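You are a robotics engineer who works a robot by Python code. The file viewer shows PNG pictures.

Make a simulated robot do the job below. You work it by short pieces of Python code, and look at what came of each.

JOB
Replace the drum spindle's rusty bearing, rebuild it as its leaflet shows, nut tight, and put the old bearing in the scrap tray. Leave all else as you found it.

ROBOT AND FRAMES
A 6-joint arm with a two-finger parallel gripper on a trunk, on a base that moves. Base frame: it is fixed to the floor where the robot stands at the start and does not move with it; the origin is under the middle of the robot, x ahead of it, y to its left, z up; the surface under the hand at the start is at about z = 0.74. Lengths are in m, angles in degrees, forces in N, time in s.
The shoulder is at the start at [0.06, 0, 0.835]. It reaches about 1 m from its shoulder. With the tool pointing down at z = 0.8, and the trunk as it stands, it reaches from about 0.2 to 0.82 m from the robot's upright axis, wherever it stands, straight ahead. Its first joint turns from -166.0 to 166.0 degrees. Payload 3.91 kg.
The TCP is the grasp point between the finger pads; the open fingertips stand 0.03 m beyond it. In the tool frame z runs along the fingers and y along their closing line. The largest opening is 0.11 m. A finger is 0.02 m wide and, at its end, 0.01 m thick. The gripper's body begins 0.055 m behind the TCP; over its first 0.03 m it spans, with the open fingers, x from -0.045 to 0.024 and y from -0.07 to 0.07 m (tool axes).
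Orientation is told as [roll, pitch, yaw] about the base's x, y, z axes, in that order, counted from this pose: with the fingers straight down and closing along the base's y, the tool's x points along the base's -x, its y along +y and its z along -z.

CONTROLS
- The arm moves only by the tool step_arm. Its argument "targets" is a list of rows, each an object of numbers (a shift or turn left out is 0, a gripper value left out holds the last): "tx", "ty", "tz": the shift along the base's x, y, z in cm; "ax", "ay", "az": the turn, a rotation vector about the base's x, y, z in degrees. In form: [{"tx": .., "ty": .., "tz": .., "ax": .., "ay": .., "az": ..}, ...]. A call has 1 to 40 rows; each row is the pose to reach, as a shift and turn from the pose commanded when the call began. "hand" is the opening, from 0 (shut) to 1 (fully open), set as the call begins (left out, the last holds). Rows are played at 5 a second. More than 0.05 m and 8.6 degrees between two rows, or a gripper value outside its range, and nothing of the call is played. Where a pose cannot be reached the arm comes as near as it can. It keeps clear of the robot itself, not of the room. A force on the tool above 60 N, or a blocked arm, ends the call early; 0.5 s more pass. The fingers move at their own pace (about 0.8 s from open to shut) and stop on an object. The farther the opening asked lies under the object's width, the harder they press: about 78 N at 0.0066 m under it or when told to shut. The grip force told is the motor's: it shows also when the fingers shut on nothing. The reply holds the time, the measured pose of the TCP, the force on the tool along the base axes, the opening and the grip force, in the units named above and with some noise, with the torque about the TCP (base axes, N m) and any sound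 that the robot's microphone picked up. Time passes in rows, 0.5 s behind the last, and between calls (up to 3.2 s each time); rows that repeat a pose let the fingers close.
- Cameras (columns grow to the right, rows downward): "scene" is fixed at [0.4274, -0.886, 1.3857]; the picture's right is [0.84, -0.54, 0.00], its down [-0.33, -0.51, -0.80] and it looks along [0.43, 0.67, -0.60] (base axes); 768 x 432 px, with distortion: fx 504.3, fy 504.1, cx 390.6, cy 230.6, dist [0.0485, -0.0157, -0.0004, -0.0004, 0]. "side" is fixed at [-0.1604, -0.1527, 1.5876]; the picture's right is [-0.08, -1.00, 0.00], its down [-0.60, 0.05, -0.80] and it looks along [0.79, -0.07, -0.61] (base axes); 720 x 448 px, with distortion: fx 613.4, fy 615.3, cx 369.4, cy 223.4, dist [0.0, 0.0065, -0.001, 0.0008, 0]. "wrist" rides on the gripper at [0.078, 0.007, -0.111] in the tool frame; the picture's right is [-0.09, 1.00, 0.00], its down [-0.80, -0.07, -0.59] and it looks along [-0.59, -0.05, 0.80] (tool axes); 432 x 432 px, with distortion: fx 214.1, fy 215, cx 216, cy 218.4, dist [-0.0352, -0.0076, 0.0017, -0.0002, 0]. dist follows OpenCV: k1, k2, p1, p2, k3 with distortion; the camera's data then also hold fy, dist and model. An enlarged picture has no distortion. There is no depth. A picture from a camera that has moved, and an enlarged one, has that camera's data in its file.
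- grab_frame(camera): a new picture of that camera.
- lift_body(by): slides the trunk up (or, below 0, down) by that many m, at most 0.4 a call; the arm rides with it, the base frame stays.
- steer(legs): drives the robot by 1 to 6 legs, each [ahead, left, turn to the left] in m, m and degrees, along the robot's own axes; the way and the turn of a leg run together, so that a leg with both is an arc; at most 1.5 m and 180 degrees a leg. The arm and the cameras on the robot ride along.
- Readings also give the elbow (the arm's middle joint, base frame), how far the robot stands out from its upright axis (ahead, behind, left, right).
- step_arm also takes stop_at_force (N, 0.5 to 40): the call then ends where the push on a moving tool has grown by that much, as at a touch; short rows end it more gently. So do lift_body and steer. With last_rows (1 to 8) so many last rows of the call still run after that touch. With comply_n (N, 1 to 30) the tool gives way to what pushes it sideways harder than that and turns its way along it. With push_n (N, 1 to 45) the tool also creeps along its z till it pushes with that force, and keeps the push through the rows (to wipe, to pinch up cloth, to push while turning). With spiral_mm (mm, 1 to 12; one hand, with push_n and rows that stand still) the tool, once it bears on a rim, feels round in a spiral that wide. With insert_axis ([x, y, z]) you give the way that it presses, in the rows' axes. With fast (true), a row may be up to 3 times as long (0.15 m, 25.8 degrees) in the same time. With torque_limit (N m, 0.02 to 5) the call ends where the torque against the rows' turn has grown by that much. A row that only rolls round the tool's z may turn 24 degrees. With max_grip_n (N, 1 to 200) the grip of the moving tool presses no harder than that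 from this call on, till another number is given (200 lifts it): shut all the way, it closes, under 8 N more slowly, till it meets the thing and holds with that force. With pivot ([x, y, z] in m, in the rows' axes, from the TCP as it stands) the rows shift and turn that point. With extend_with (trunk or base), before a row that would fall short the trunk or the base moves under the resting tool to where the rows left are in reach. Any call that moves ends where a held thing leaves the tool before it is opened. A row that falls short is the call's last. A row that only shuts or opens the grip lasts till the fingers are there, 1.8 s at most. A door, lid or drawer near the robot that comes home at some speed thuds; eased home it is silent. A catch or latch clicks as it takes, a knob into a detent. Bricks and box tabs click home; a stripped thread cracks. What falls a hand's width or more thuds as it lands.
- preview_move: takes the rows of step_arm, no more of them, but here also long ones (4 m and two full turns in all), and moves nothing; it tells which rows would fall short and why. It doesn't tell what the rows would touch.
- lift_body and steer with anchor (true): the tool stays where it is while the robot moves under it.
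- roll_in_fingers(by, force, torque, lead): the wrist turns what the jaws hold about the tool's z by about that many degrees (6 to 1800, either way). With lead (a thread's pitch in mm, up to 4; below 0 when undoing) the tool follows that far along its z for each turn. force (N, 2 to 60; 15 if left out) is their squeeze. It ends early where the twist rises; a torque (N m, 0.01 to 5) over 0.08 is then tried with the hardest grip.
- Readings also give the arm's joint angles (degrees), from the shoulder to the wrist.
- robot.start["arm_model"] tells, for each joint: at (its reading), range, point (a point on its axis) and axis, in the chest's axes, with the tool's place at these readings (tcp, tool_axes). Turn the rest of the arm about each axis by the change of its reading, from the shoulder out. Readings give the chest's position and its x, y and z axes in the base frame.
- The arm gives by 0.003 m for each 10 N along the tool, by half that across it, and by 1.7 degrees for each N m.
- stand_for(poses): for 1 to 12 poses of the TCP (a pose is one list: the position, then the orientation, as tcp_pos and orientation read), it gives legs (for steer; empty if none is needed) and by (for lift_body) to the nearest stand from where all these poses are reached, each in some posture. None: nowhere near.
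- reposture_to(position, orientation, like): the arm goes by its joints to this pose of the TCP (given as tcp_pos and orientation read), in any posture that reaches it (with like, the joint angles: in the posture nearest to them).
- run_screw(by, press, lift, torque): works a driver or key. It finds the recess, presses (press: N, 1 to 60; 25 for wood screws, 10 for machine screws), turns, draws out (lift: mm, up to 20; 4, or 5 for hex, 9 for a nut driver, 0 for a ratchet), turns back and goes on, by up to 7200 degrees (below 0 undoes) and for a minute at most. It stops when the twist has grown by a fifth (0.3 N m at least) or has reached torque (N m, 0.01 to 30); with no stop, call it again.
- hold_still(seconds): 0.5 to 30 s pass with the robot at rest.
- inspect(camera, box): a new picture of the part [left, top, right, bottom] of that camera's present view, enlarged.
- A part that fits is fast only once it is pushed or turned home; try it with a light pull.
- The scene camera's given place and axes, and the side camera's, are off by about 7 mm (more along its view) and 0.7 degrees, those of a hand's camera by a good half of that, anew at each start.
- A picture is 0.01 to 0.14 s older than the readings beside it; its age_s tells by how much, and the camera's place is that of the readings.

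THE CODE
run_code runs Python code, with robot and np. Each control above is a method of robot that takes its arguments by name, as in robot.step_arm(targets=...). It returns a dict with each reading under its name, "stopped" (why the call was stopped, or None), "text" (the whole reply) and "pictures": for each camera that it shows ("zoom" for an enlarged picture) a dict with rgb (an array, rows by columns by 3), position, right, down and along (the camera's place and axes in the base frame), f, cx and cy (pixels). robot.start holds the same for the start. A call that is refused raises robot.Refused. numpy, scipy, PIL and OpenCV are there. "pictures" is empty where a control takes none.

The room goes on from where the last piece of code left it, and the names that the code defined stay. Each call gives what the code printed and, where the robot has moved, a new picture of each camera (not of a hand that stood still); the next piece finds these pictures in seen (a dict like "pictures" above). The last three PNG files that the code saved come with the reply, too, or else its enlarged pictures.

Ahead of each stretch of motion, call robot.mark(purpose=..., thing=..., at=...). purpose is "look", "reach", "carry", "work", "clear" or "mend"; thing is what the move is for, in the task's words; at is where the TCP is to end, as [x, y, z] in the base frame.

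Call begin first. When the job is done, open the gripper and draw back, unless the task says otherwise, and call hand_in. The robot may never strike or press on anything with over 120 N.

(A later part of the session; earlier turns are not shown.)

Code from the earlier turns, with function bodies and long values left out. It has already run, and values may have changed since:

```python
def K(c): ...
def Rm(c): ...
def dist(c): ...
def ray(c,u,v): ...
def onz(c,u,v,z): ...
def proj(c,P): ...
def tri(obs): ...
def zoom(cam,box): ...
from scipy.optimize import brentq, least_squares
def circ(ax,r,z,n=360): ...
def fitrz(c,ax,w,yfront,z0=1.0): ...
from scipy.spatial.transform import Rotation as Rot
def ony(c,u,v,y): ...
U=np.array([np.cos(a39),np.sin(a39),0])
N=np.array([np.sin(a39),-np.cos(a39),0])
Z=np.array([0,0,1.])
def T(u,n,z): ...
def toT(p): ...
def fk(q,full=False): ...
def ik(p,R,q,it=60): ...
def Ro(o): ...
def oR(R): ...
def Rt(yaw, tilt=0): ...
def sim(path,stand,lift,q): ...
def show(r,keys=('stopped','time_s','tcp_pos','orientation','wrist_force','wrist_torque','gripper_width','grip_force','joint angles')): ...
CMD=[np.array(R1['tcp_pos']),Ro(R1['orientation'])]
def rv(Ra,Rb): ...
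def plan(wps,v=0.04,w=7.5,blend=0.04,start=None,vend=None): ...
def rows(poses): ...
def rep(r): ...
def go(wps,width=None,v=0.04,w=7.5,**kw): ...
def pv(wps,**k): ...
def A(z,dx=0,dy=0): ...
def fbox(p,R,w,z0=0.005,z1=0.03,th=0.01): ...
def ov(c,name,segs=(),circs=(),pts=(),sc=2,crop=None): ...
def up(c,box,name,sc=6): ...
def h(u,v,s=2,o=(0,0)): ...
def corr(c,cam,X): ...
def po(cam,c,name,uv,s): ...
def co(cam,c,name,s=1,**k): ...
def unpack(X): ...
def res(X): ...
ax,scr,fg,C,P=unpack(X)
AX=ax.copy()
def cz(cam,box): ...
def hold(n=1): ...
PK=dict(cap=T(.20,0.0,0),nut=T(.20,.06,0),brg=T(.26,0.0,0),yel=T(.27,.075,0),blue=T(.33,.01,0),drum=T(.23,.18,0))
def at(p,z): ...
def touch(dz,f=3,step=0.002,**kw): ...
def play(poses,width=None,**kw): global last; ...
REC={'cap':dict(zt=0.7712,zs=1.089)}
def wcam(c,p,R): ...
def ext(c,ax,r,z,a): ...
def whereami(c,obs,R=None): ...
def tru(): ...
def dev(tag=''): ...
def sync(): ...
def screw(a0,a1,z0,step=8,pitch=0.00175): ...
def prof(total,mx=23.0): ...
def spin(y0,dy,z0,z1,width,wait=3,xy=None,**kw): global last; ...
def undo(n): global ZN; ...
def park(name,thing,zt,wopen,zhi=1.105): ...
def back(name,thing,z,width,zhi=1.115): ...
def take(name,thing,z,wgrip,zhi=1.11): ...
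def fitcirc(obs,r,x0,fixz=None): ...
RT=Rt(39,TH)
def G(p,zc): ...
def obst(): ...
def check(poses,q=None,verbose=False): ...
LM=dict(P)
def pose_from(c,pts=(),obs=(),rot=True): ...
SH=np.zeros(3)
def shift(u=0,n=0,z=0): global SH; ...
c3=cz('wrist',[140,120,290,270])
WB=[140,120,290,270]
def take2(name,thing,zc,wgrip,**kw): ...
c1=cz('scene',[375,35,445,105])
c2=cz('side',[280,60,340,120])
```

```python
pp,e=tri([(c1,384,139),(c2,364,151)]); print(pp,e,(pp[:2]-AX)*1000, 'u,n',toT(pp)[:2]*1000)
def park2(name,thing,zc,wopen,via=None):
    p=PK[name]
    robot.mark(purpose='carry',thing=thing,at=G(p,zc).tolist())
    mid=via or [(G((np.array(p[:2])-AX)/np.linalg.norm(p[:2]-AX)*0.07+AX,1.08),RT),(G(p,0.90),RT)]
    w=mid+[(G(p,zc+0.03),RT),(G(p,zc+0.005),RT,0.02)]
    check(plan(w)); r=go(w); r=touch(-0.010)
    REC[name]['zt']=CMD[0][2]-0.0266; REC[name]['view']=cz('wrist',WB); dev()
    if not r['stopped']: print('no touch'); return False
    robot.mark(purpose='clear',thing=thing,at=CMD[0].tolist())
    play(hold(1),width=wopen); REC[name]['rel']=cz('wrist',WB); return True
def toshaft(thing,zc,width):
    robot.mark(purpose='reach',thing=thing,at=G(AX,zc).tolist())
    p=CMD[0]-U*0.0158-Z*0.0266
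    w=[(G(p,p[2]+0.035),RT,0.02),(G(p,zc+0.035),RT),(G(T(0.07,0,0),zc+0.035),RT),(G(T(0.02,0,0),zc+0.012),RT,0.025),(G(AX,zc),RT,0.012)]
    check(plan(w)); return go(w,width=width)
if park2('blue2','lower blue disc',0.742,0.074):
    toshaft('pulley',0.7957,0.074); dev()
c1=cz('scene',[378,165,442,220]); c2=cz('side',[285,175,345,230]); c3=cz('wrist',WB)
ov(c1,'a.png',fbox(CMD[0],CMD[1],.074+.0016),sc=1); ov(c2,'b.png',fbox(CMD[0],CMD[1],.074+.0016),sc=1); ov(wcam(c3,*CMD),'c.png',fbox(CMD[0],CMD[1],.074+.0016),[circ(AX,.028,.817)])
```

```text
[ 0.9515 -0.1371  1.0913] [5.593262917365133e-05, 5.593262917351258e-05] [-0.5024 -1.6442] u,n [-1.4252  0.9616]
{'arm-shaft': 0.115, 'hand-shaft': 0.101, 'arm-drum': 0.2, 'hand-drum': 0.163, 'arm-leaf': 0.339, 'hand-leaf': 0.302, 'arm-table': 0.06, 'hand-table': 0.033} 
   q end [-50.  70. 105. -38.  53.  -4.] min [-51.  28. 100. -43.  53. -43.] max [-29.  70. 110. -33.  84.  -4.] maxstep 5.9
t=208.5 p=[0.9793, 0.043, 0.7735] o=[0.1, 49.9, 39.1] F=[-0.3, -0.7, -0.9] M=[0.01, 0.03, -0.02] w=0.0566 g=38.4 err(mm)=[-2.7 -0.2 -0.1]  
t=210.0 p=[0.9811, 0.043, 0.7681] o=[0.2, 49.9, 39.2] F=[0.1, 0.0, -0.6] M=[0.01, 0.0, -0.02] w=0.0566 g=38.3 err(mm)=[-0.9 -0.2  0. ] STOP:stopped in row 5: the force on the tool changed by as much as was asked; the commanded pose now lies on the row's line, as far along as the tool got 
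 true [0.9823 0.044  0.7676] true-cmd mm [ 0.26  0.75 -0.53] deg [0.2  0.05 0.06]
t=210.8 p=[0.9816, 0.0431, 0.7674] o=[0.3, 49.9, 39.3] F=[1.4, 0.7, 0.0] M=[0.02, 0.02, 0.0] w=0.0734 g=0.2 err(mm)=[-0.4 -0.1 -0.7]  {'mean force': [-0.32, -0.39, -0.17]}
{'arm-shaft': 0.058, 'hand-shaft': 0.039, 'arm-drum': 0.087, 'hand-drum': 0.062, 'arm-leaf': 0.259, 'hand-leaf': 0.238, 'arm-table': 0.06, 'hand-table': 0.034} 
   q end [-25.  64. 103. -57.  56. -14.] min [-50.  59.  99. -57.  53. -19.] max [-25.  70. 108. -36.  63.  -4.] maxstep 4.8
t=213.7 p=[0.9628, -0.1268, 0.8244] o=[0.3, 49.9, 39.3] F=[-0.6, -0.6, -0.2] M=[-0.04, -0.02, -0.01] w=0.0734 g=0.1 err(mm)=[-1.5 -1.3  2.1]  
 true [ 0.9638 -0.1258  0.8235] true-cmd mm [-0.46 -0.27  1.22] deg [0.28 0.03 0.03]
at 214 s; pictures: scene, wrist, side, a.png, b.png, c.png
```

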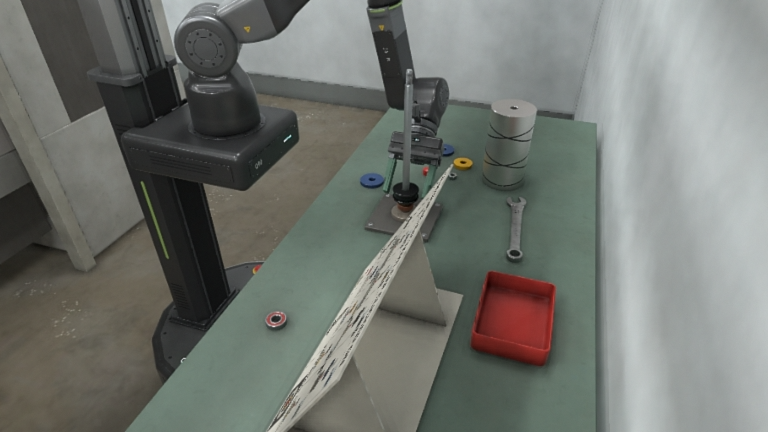

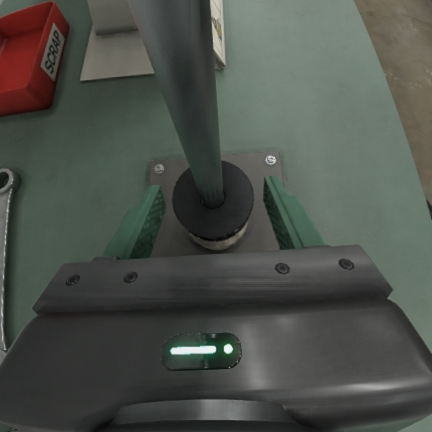

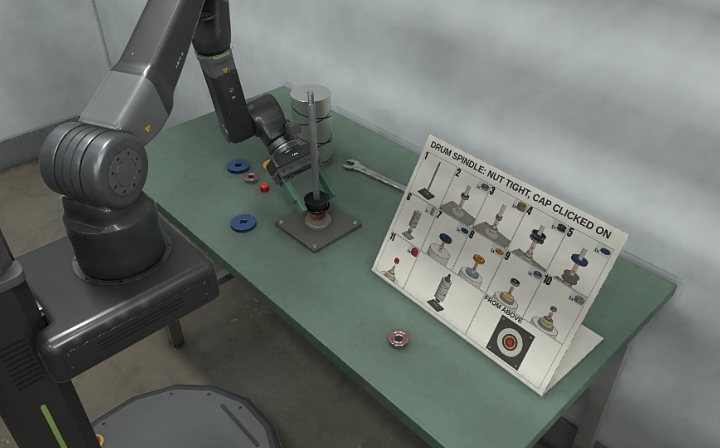

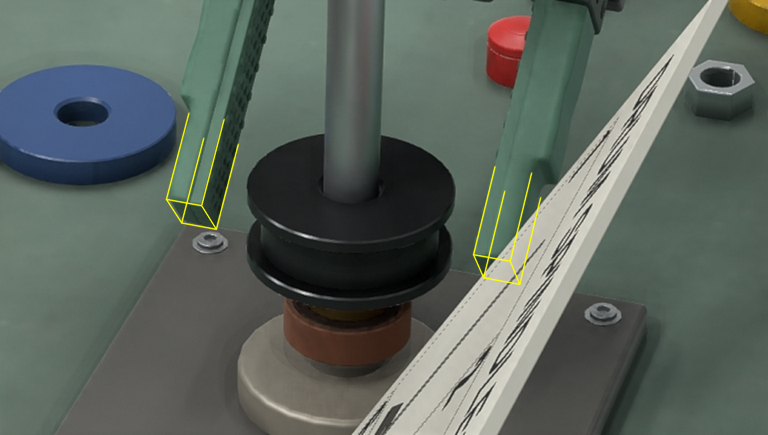

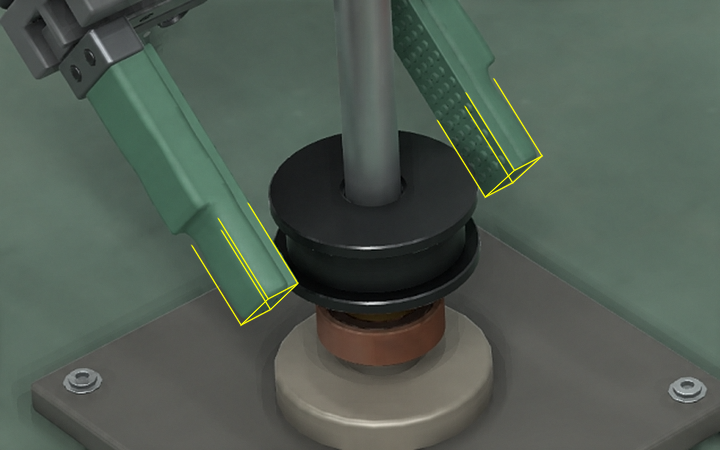

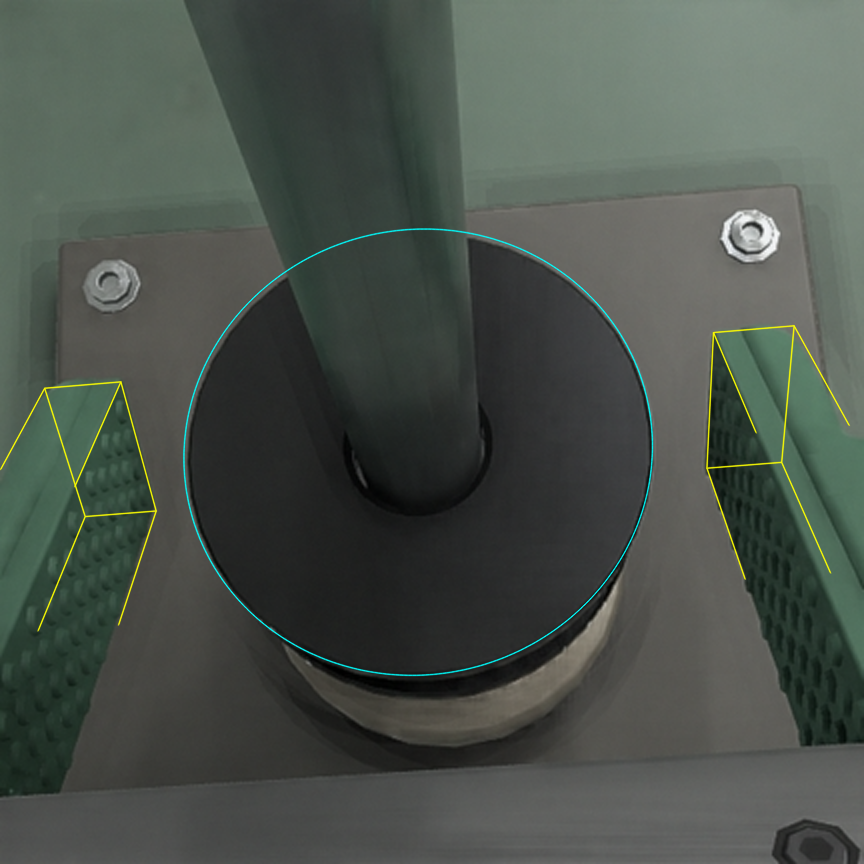

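```python
def take2(name,thing,zc,wgrip,**kw):
    r=play([(G(AX,zc),RT)]*3,width=wgrip,**kw)
    REC.setdefault(name,{})['zs']=zc; REC[name]['on']=cz('wrist',WB)
    if np.abs(r['wrist_force']).max()>7: print('loaded'); return False
    robot.mark(purpose='carry',thing=thing,at=G(AX,1.082).tolist())
    r=go([(G(AX,zc+0.012),RT,0.004)])
    if np.abs(r['wrist_force']).max()>5: print('loaded'); return False
    r=go([(G(AX,1.082),RT,0.024)])
    REC[name]['held']=cz('wrist',WB); REC[name]['sc']=cz('scene',[375,35,445,105]); REC[name]['sd']=cz('side',[280,60,340,120]); return not r['stopped']
shift(-0.7,0,0); CMD[0][2]+=0.0011
ok=take2('pul','pulley',.7957,0.052); dev()
```

```text
t=214.7 p=[0.9633, -0.1261, 0.822] o=[0.2, 49.9, 39.2] F=[0.3, 0.3, -0.1] M=[-0.03, -0.03, 0.01] w=0.0555 g=38.3 err(mm)=[-1.  -0.6 -0.3]  {'mean force': [-0.09, -0.2, 0.11]}
t=216.0 p=[0.9638, -0.1252, 0.8341] o=[0.1, 49.8, 39.2] F=[-0.8, 0.2, -0.7] M=[0.0, 0.03, -0.01] w=0.0555 g=38.5 err(mm)=[-0.5  0.3 -0.2]  
t=219.2 p=[0.9645, -0.1259, 1.1082] o=[0.1, 49.9, 39.3] F=[0.7, -0.3, -0.7] M=[0.03, -0.03, 0.0] w=0.0555 g=39.2 err(mm)=[ 0.2 -0.4 -0.4]  
 true [ 0.9667 -0.1247  1.1069] true-cmd mm [ 2.43  0.82 -1.68] deg [ 0.2  -0.09  0.06]
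at 219 s; pictures: scene, wrist, side, 210_zoom.png, 211_zoom.png, 212_zoom.png
```

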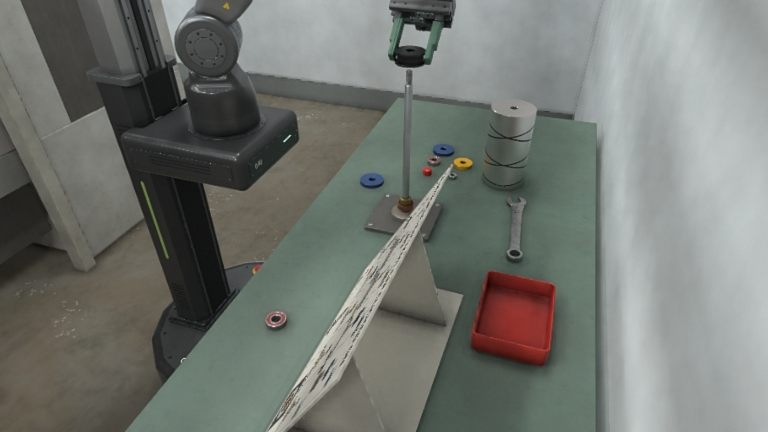

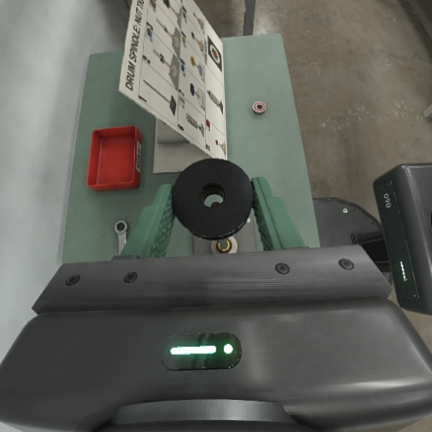

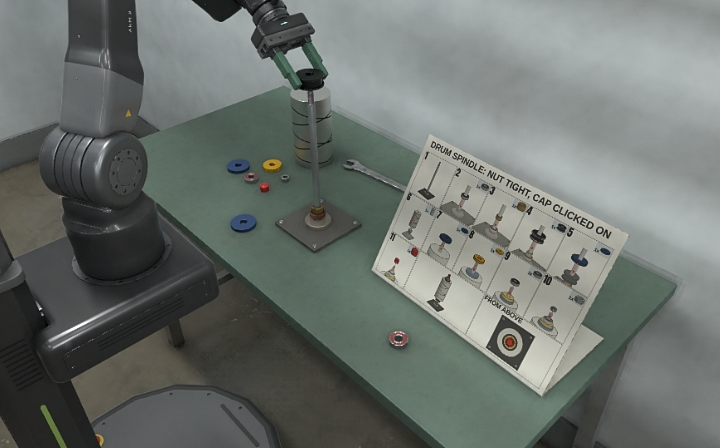

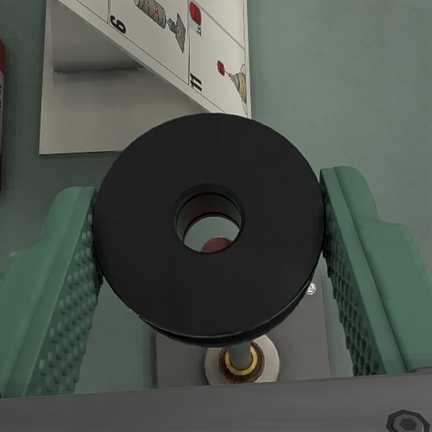

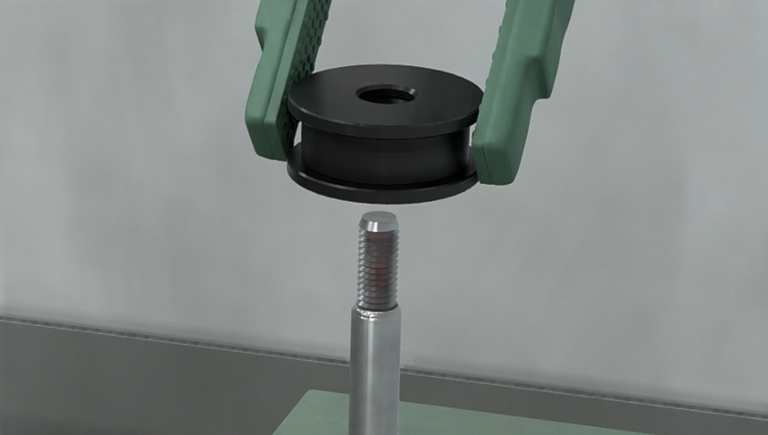

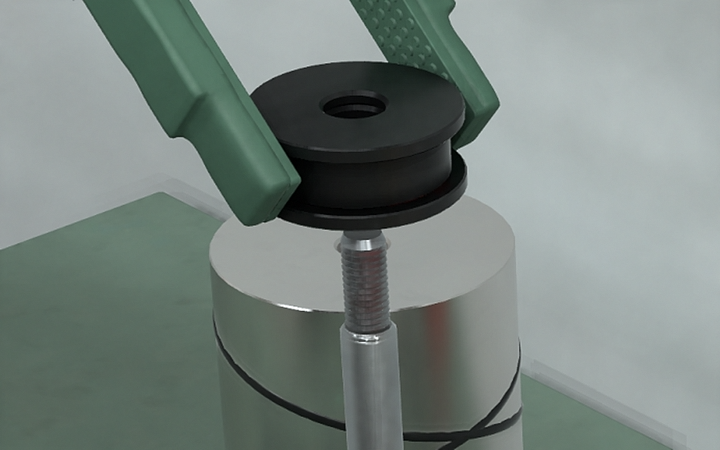

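```python
e1=cz('scene',[385,185,425,222]); e2=cz('side',[300,195,338,230])
cs=[circ(AX,.0115,.795),circ(AX,.0115,.7805),circ(AX,.0175,.7805),circ(AX,.0175,.7695)]
ov(e1,'a.png',circs=cs,sc=1); 
if park2('pul','pulley',0.742,0.074):
    toshaft('brass spacer',0.782,0.05); dev()
c2=cz('side',[285,180,345,235]); c3=cz('wrist',WB)
ov(c2,'b.png',fbox(CMD[0],CMD[1],.05+.0016),sc=2); ov(wcam(c3,*CMD),'c.png',fbox(CMD[0],CMD[1],.05+.0016),[circ(AX,.0115,.795),circ(AX,.0175,.7805)])
```

```text
{'arm-shaft': 0.116, 'hand-shaft': 0.102, 'arm-drum': 0.21, 'hand-drum': 0.154, 'arm-leaf': 0.34, 'hand-leaf': 0.303, 'arm-table': 0.06, 'hand-table': 0.033} 
   q end [-57.  71.  94. -28.  63.  -9.] min [-57.  29.  94. -43.  63. -44.] max [-29.  71. 102. -26.  86.  -9.] maxstep 5.2
t=222.4 p=[1.0431, 0.0942, 0.7707] o=[0.1, 49.9, 39.3] F=[0.1, 0.6, -0.9] M=[0.0, 0.0, -0.04] w=0.0554 g=38.1 err(mm)=[-1.1  0.6 -2.9]  
t=223.9 p=[1.0439, 0.0919, 0.7677] o=[0.1, 49.9, 39.3] F=[0.6, -0.5, -1.4] M=[-0.01, -0.04, -0.01] w=0.0554 g=38.6 err(mm)=[-0.3 -1.7  0. ] STOP:stopped in row 5: the force on the tool changed by as much as was asked; the commanded pose now lies on the row's line, as far along as the tool got 
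 true [1.0429 0.0935 0.7669] true-cmd mm [-1.27 -0.08 -0.78] deg [ 0.24 -0.02 -0.01]
t=224.6 p=[1.0444, 0.0916, 0.7677] o=[0.2, 50.0, 39.2] F=[-0.7, -0.1, 0.6] M=[0.0, -0.01, -0.01] w=0.0743 g=0.0 err(mm)=[ 0.2 -2.   0. ]  {'mean force': [-0.04, -0.14, -0.49]}
{'arm-shaft': 0.058, 'hand-shaft': 0.04, 'arm-drum': 0.084, 'hand-drum': 0.06, 'arm-leaf': 0.257, 'hand-leaf': 0.238, 'arm-table': 0.06, 'hand-table': 0.034} 
   q end [-25.  66. 102. -58.  55. -12.] min [-57.  62.  94. -58.  55. -18.] max [-25.  71. 102. -27.  67.  -9.] maxstep 5.3
t=227.7 p=[0.9704, -0.1218, 0.8135] o=[-0.7, 49.6, 38.9] F=[17.7, 11.4, 12.5] M=[0.05, -0.1, 0.02] w=0.0543 g=45.5 err(mm)=[6.1 3.7 4.9]  
 true [ 0.9702 -0.1215  0.8123] true-cmd mm [5.94 4.02 3.67] deg [ 0.07 -0.64  0.32]
at 228 s; pictures: scene, wrist, side, a.png, b.png, c.png
```

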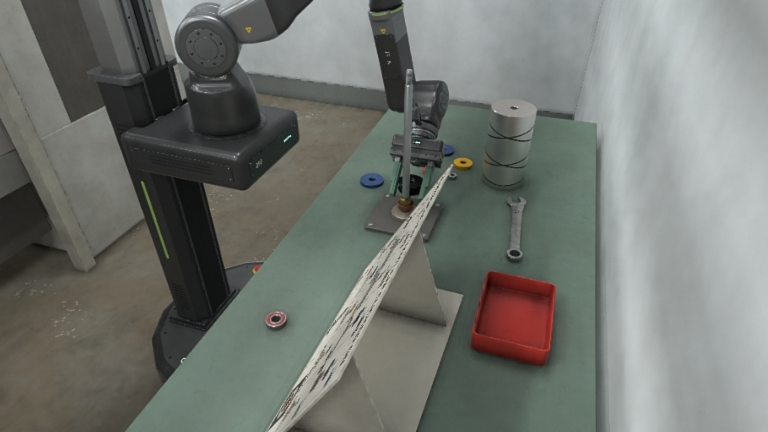

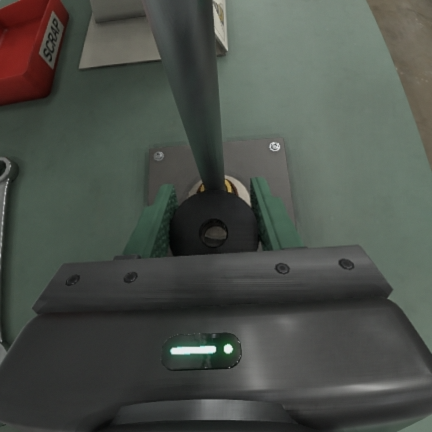

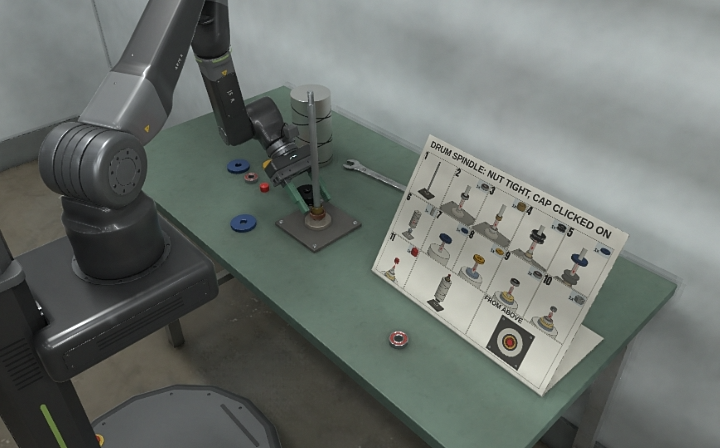

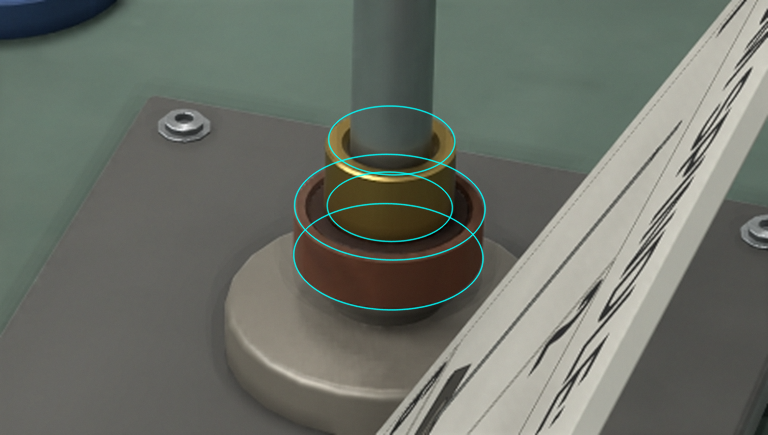

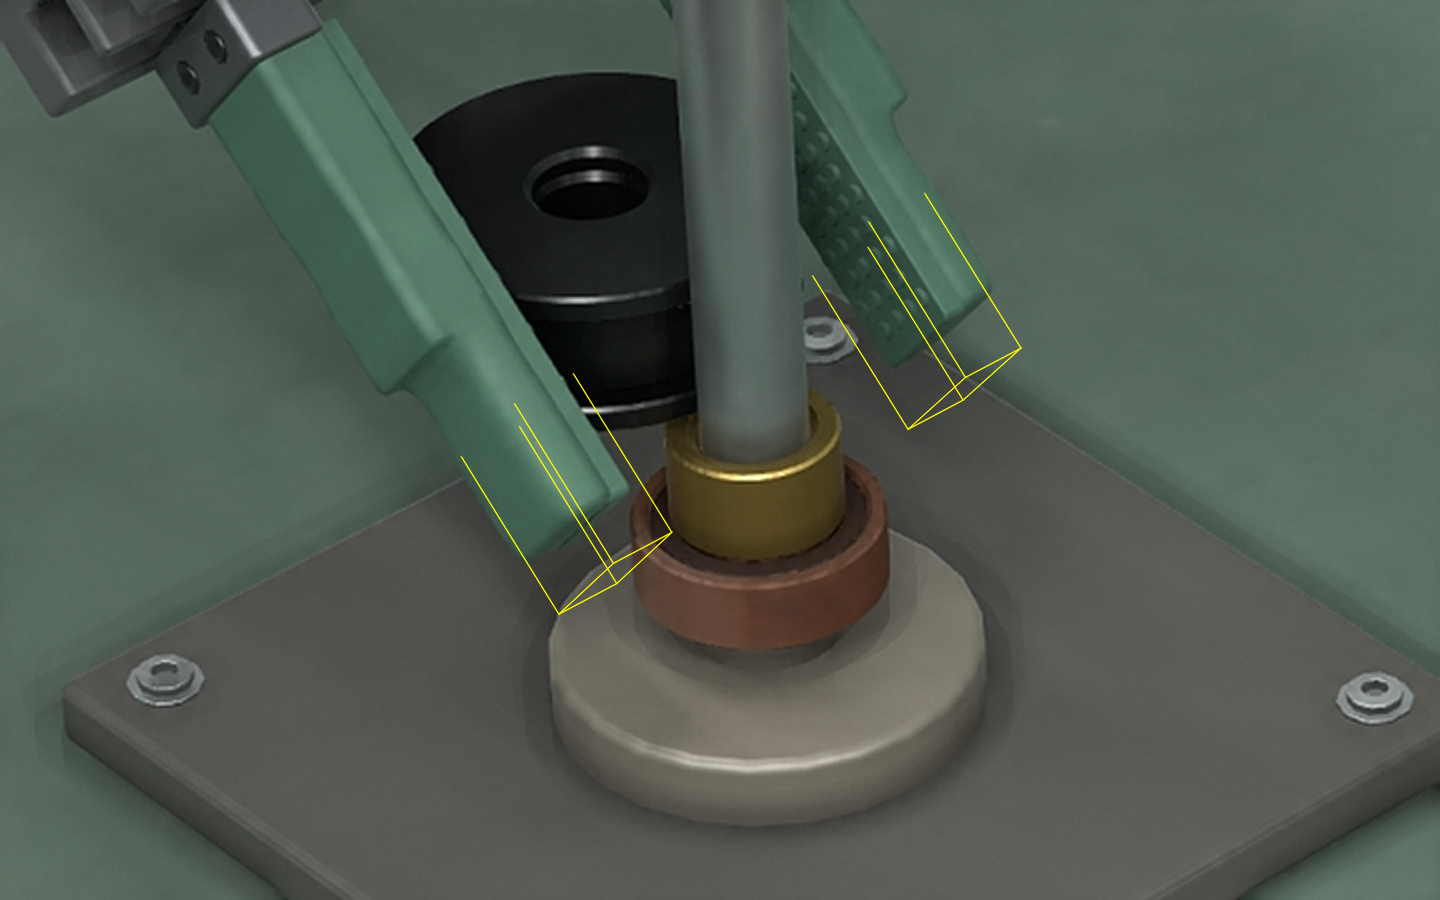

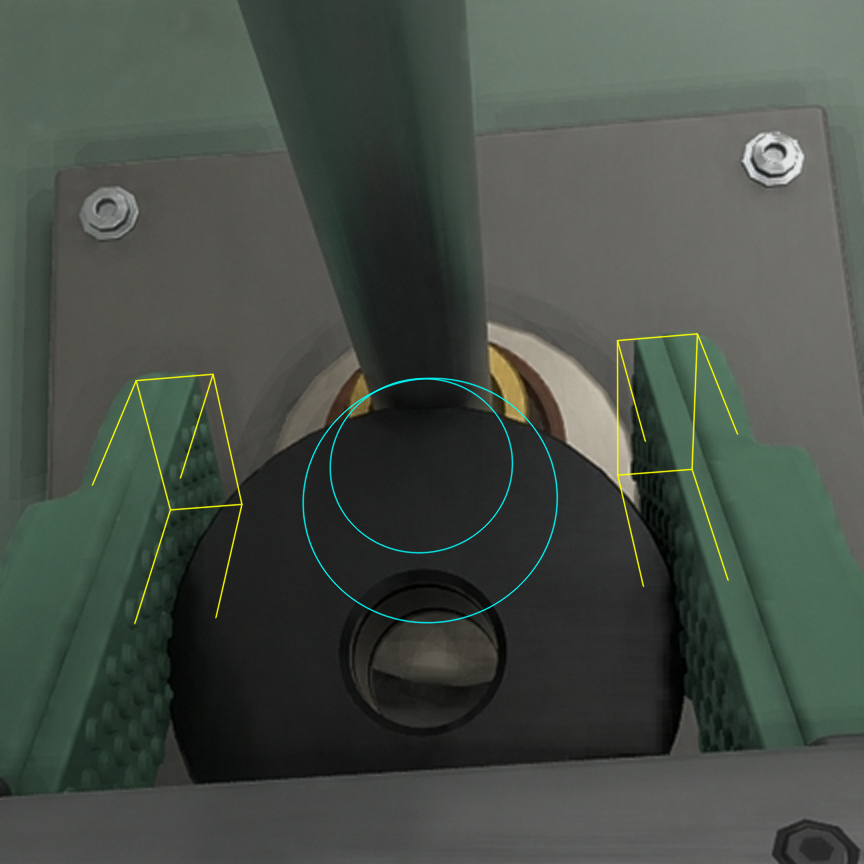

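```python
robot.mark(purpose='mend',thing='pulley',at=G(T(0.04,-0.01,0),0.80).tolist())
r=go([(G(T(0.04,-0.01,0),0.80),RT,0.02)]); dev()
c1=cz('scene',[385,150,455,210]); c2=cz('side',[270,160,330,215]); c3=cz('wrist',[140,150,290,300])
```

```text
t=228.8 p=[0.9888, -0.0937, 0.825] o=[-0.3, 49.9, 38.8] F=[0.4, 0.4, -0.7] M=[-0.01, 0.03, -0.03] w=0.0539 g=45.4 err(mm)=[-0.3 -1.1 -1.6]  
 true [ 0.9886 -0.0924  0.8241] true-cmd mm [-0.42  0.22 -2.52] deg [ 0.01 -0.15 -0.15]
at 229 s; pictures: scene, wrist, side, 230_zoom.png, 231_zoom.png, 232_zoom.png
```

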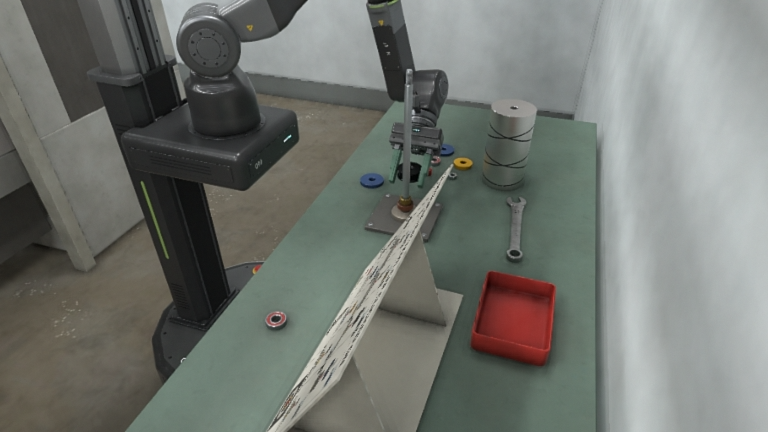

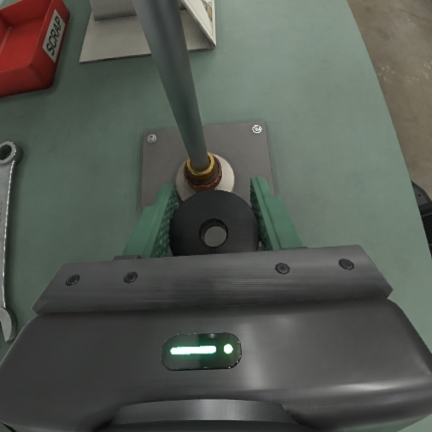

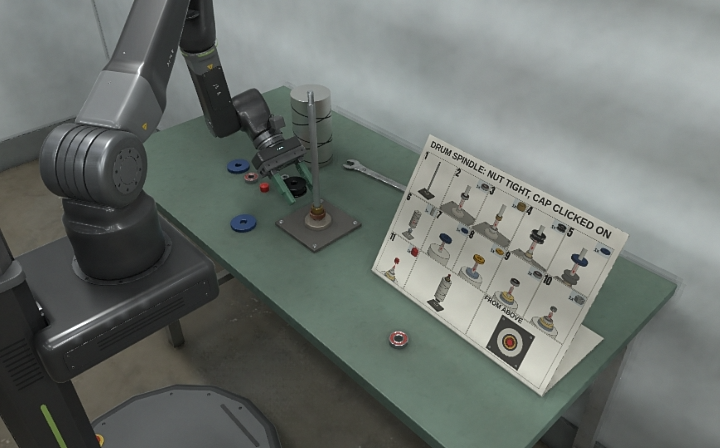

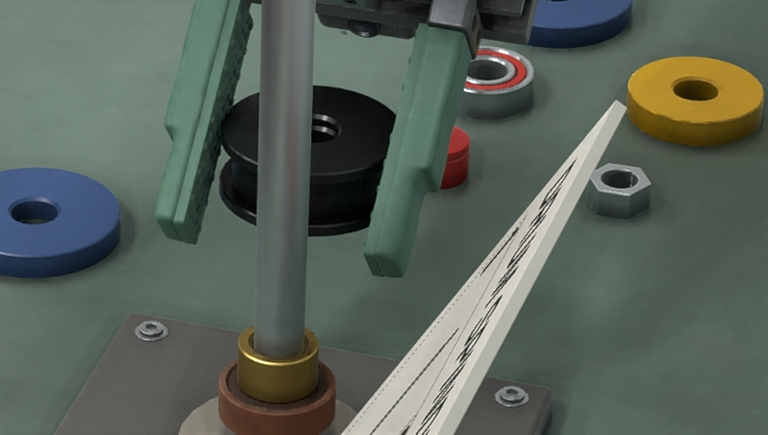

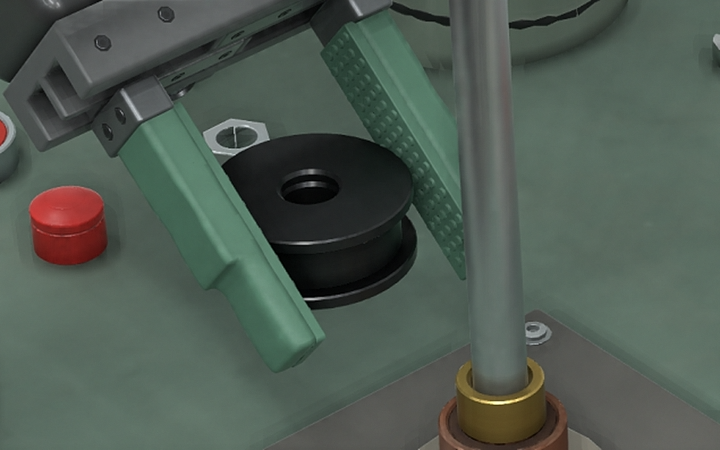

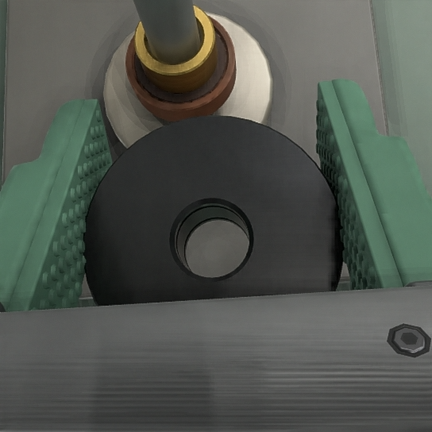

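```python
def disc(p,tu,tn,r,dz=0,n=180):
    R=Rot.from_rotvec(N*tu+U*tn).as_matrix(); t=np.linspace(0,2*np.pi,n)
    return p+np.c_[r*np.cos(t),r*np.sin(t),np.full(n,dz)]@R.T
def ex2(c,C,a):
    q=proj(c,C); return {'L':q[:,0].min(),'R':q[:,0].max(),'T':q[:,1].min(),'B':q[:,1].max()}[a]
cw=wcam(c3,CMD[0]-Z*0.0018,CMD[1])
ob=[(c1,.028,0,dict(T=86,B=175,L=222)),(c1,.028,-.022,dict(B=236,L=220)),(c2,.028,0,dict(T=133,R=413,B=245)),(c2,.028,-.022,dict(B=308,R=417)),(c2,.009,0,dict(L=276,R=340,T=168,B=206)),(cw,.028,0,dict(T=115)),(cw,.009,0,dict(L=169,R=254,T=198,B=281))]
f=lambda x:[ex2(c,disc(x[:3],x[3],x[4],r,dz),a)-v for c,r,dz,d in ob for a,v in d.items()]
s=least_squares(f,np.r_[CMD[0]+U*.01,0,0],x_scale=.01); x=s.x; print(np.round(s.fun,1),np.degrees(x[3:]))
tcp=CMD[0]-Z*0.0018; d=x[:3]-tcp; print('top centre rel TCP u,n,z mm',d@U*1000,d@N*1000,d[2]*1000,' bottom above finger corner',(d[2]-0.022+0.0266)*1000)
for c,n in ((c1,'a'),(c2,'b')): ov(c,n+'.png',fbox(tcp,CMD[1],.0555),[disc(x[:3],x[3],x[4],.028),disc(x[:3],x[3],x[4],.028,-.022)],sc=2)
```

```text
[-0.5 -1.  -0.7  2.1 -0.  -1.  -1.7 -1.8  3.2  0.2 -1.   1.4  0.9 -1.4 -0.6 -0.2 -0.9 -0.2  0.6] [-1.2261 -0.1514]
top centre rel TCP u,n,z mm 11.088203926785091 0.012771976709393042 3.530493646696664  bottom above finger corner 8.130493646696664
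at 229 s; pictures: a.png, b.png
```

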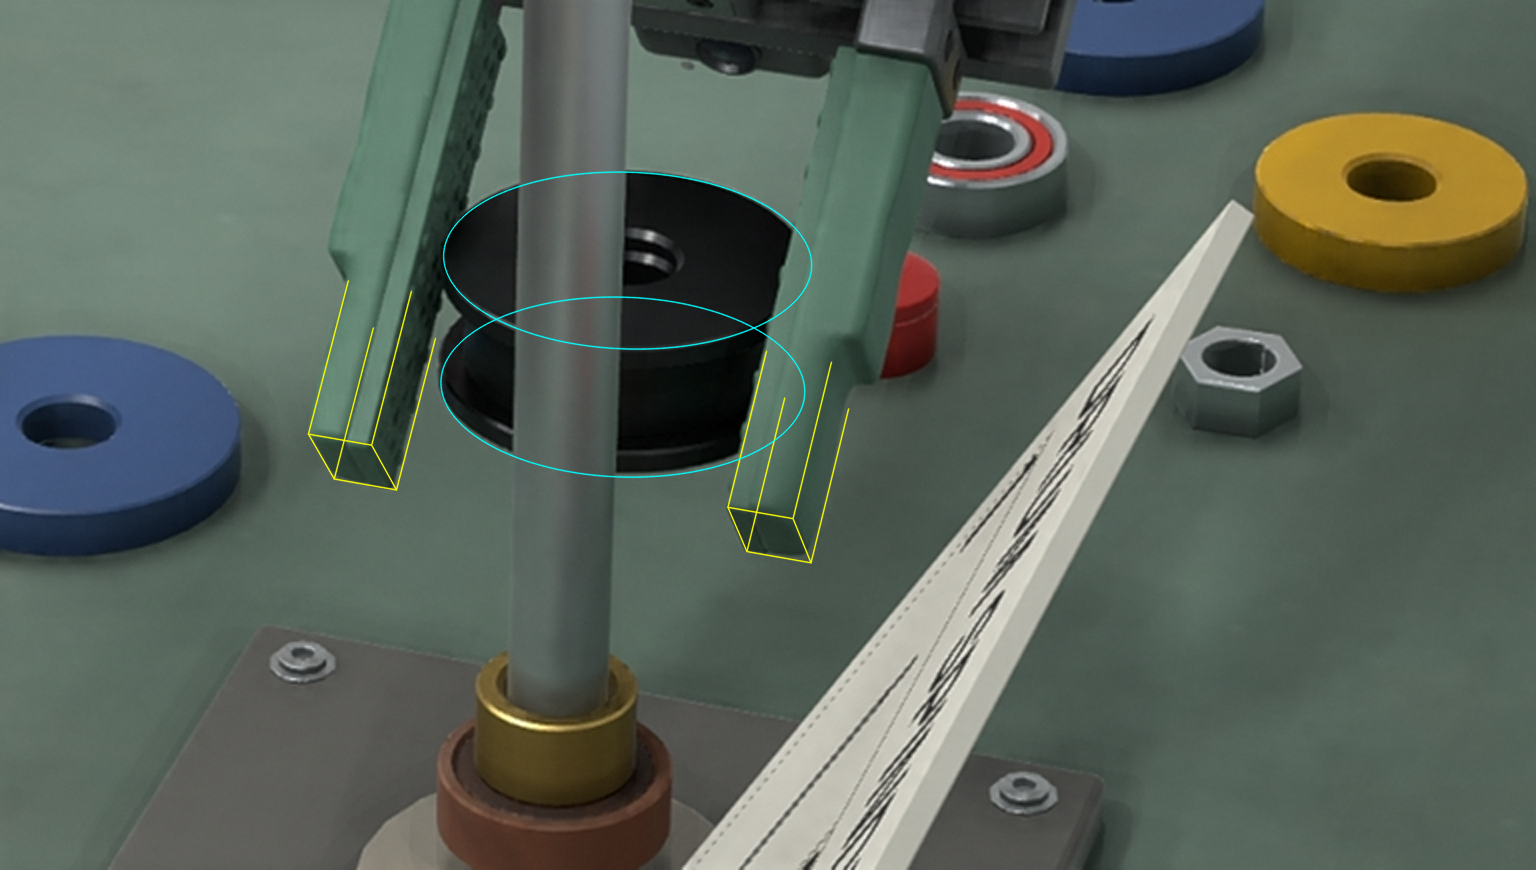

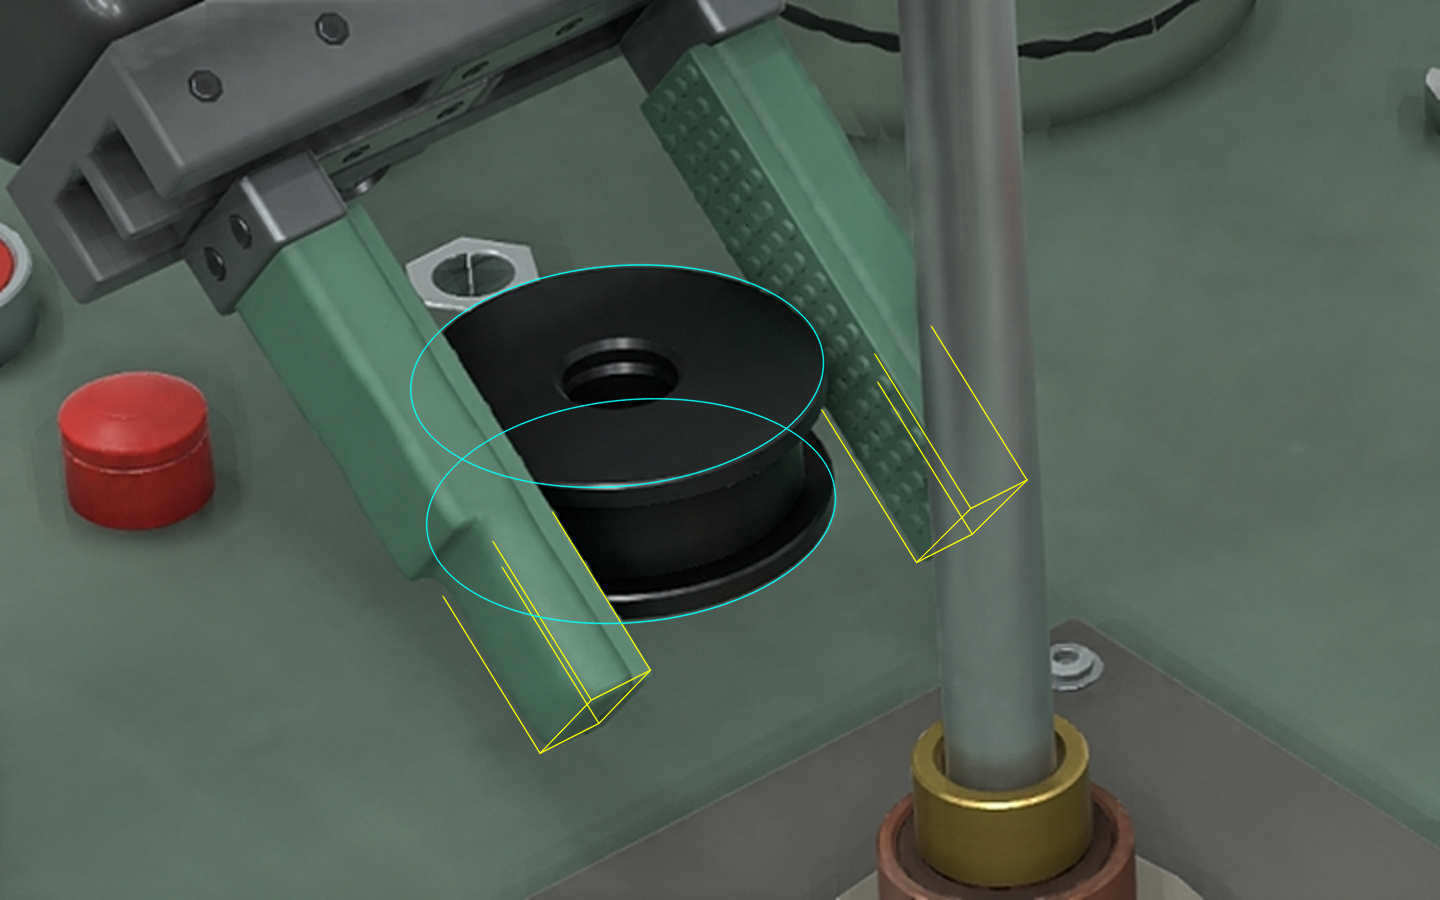

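```python
CMD[0][2]-=0.0016
b1=cz('scene',[352,165,392,197]); b2=cz('side',[225,207,262,238])
pb=PK['blue2']; tgt=lambda z: at(pb,z)-U*0.011
robot.mark(purpose='mend',thing='pulley',at=tgt(0.7675).tolist())
w=[(tgt(0.805),RT,0.03),(tgt(0.773),RT,0.015)]; check(plan(w))
r=go(w); r=touch(-0.010); dev()
c1=cz('scene',[345,145,405,200]); c2=cz('side',[210,185,275,240]); c3=cz('wrist',[140,150,290,300])
```

```text
{'arm-shaft': 0.103, 'hand-shaft': 0.084, 'arm-drum': 0.102, 'hand-drum': 0.082, 'arm-leaf': 0.305, 'hand-leaf': 0.282, 'arm-table': 0.059, 'hand-table': 0.033} 
   q end [-47.  70. 109. -43.  51.  -1.] min [-47.  64. 102. -50.  51. -13.] max [-32.  70. 110. -42.  58.  -1.] maxstep 4.0
t=230.9 p=[0.9613, 0.027, 0.7721] o=[-0.3, 50.0, 38.8] F=[-0.2, 0.4, -2.1] M=[-0.01, 0.01, -0.01] w=0.0539 g=45.6 err(mm)=[ 0.1  0.6 -0.9]  
t=232.4 p=[0.9609, 0.0261, 0.7676] o=[-0.1, 50.0, 38.7] F=[-0.9, 0.4, -0.5] M=[-0.02, 0.03, 0.01] w=0.0539 g=45.0 err(mm)=[-0.3 -0.3 -0. ] STOP:stopped in row 5: the force on the tool changed by as much as was asked; the commanded pose now lies on the row's line, as far along as the tool got 
 true [0.9599 0.0269 0.7666] true-cmd mm [-1.28  0.52 -0.96] deg [-0.05 -0.09  0.07]
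at 232 s; pictures: scene, wrist, side, 239_zoom.png, 240_zoom.png, 241_zoom.png
```

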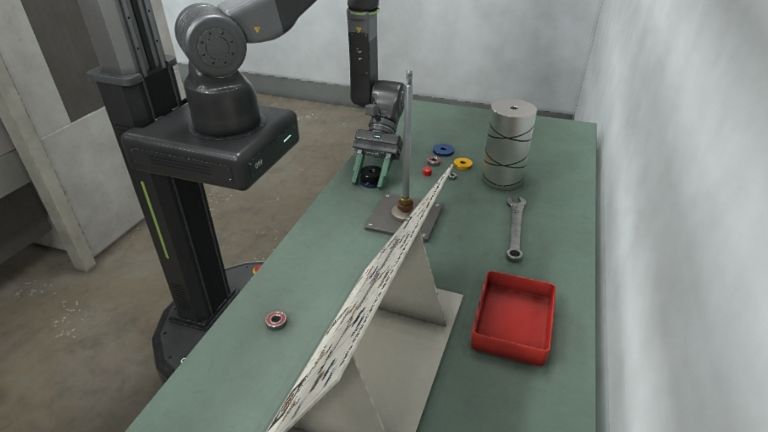

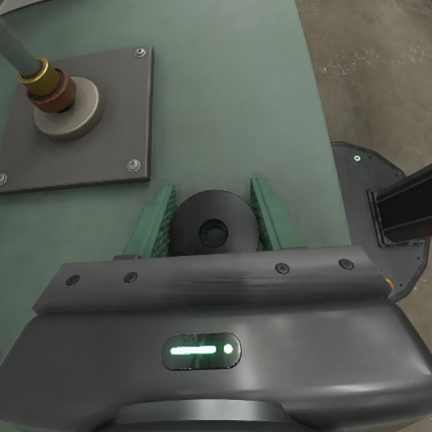

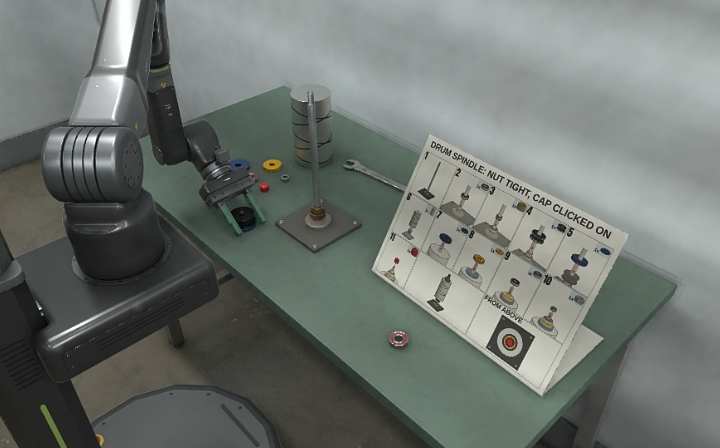

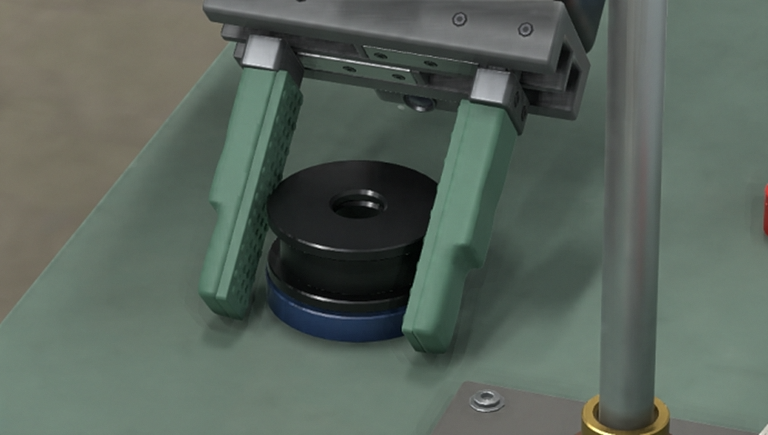

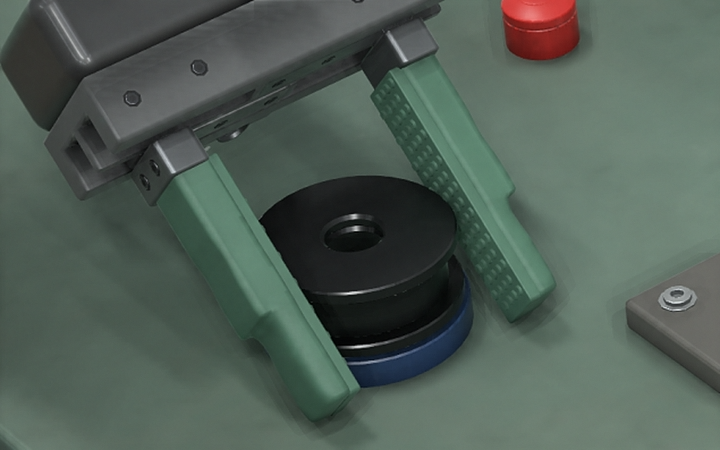

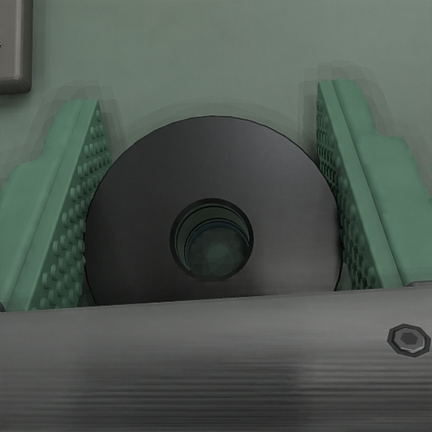

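```python
robot.mark(purpose='clear',thing='pulley',at=CMD[0].tolist())
r=play(hold(1),width=0.074)
def toshaft(thing,zc,width,zclear=0.80):
    robot.mark(purpose='reach',thing=thing,at=G(AX,zc).tolist())
    p=CMD[0]-U*0.0158-Z*0.0266; zh=max(zclear,zc+0.03)
    w=[(G(p,p[2]+0.035),RT,0.02),(G(p,zh),RT),(G(T(0.07,0,0),zh),RT),(G(T(0.025,0,0),zc+0.015),RT,0.025)]
    check(plan(w)); r=go(w)
    if r['stopped']: return r
    return go([(G(AX,zc),RT,0.012)],width=width)
toshaft('brass spacer',0.782,0.042); dev()
c1=cz('scene',[378,170,442,225]); c2=cz('side',[285,180,345,235]); c3=cz('wrist',WB)
ov(c1,'a.png',fbox(CMD[0],CMD[1],.042+.0016),sc=1);ov(c2,'b.png',fbox(CMD[0],CMD[1],.042+.0016),sc=2); ov(wcam(c3,*CMD),'c.png',fbox(CMD[0],CMD[1],.042+.0016),[circ(AX,.012,.7945),circ(AX,.0175,.7805)])
```

```text
t=232.9 p=[0.9607, 0.0271, 0.7672] o=[-0.1, 50.1, 39.0] F=[0.0, -0.1, -0.6] M=[-0.02, -0.01, 0.02] w=0.074 g=0.0 err(mm)=[-0.5  0.7 -0.4]  {'mean force': [0.17, 0.36, -0.1]}
{'arm-shaft': 0.083, 'hand-shaft': 0.064, 'arm-drum': 0.083, 'hand-drum': 0.063, 'arm-leaf': 0.283, 'hand-leaf': 0.263, 'arm-table': 0.059, 'hand-table': 0.033} 
   q end [-29.  65. 101. -53.  58. -15.] min [-47.  61.  99. -53.  51. -17.] max [-29.  70. 111. -41.  61.  -1.] maxstep 4.4
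t=235.3 p=[0.9829, -0.1102, 0.8222] o=[-0.1, 50.1, 39.0] F=[-0.5, -0.4, -0.6] M=[-0.02, -0.01, 0.01] w=0.074 g=0.1 err(mm)=[-0.8 -0.4 -1.4]  
t=236.6 p=[0.9652, -0.125, 0.8091] o=[0.0, 50.1, 39.0] F=[-1.6, 0.0, 0.5] M=[0.01, 0.0, 0.01] w=0.0421 g=0.0 err(mm)=[0.9 0.5 0.5]  
 true [ 0.9644 -0.1251  0.8072] true-cmd mm [ 0.11  0.44 -1.36] deg [ 0.05  0.06 -0.08]
at 237 s; pictures: scene, wrist, side, a.png, b.png, c.png
```

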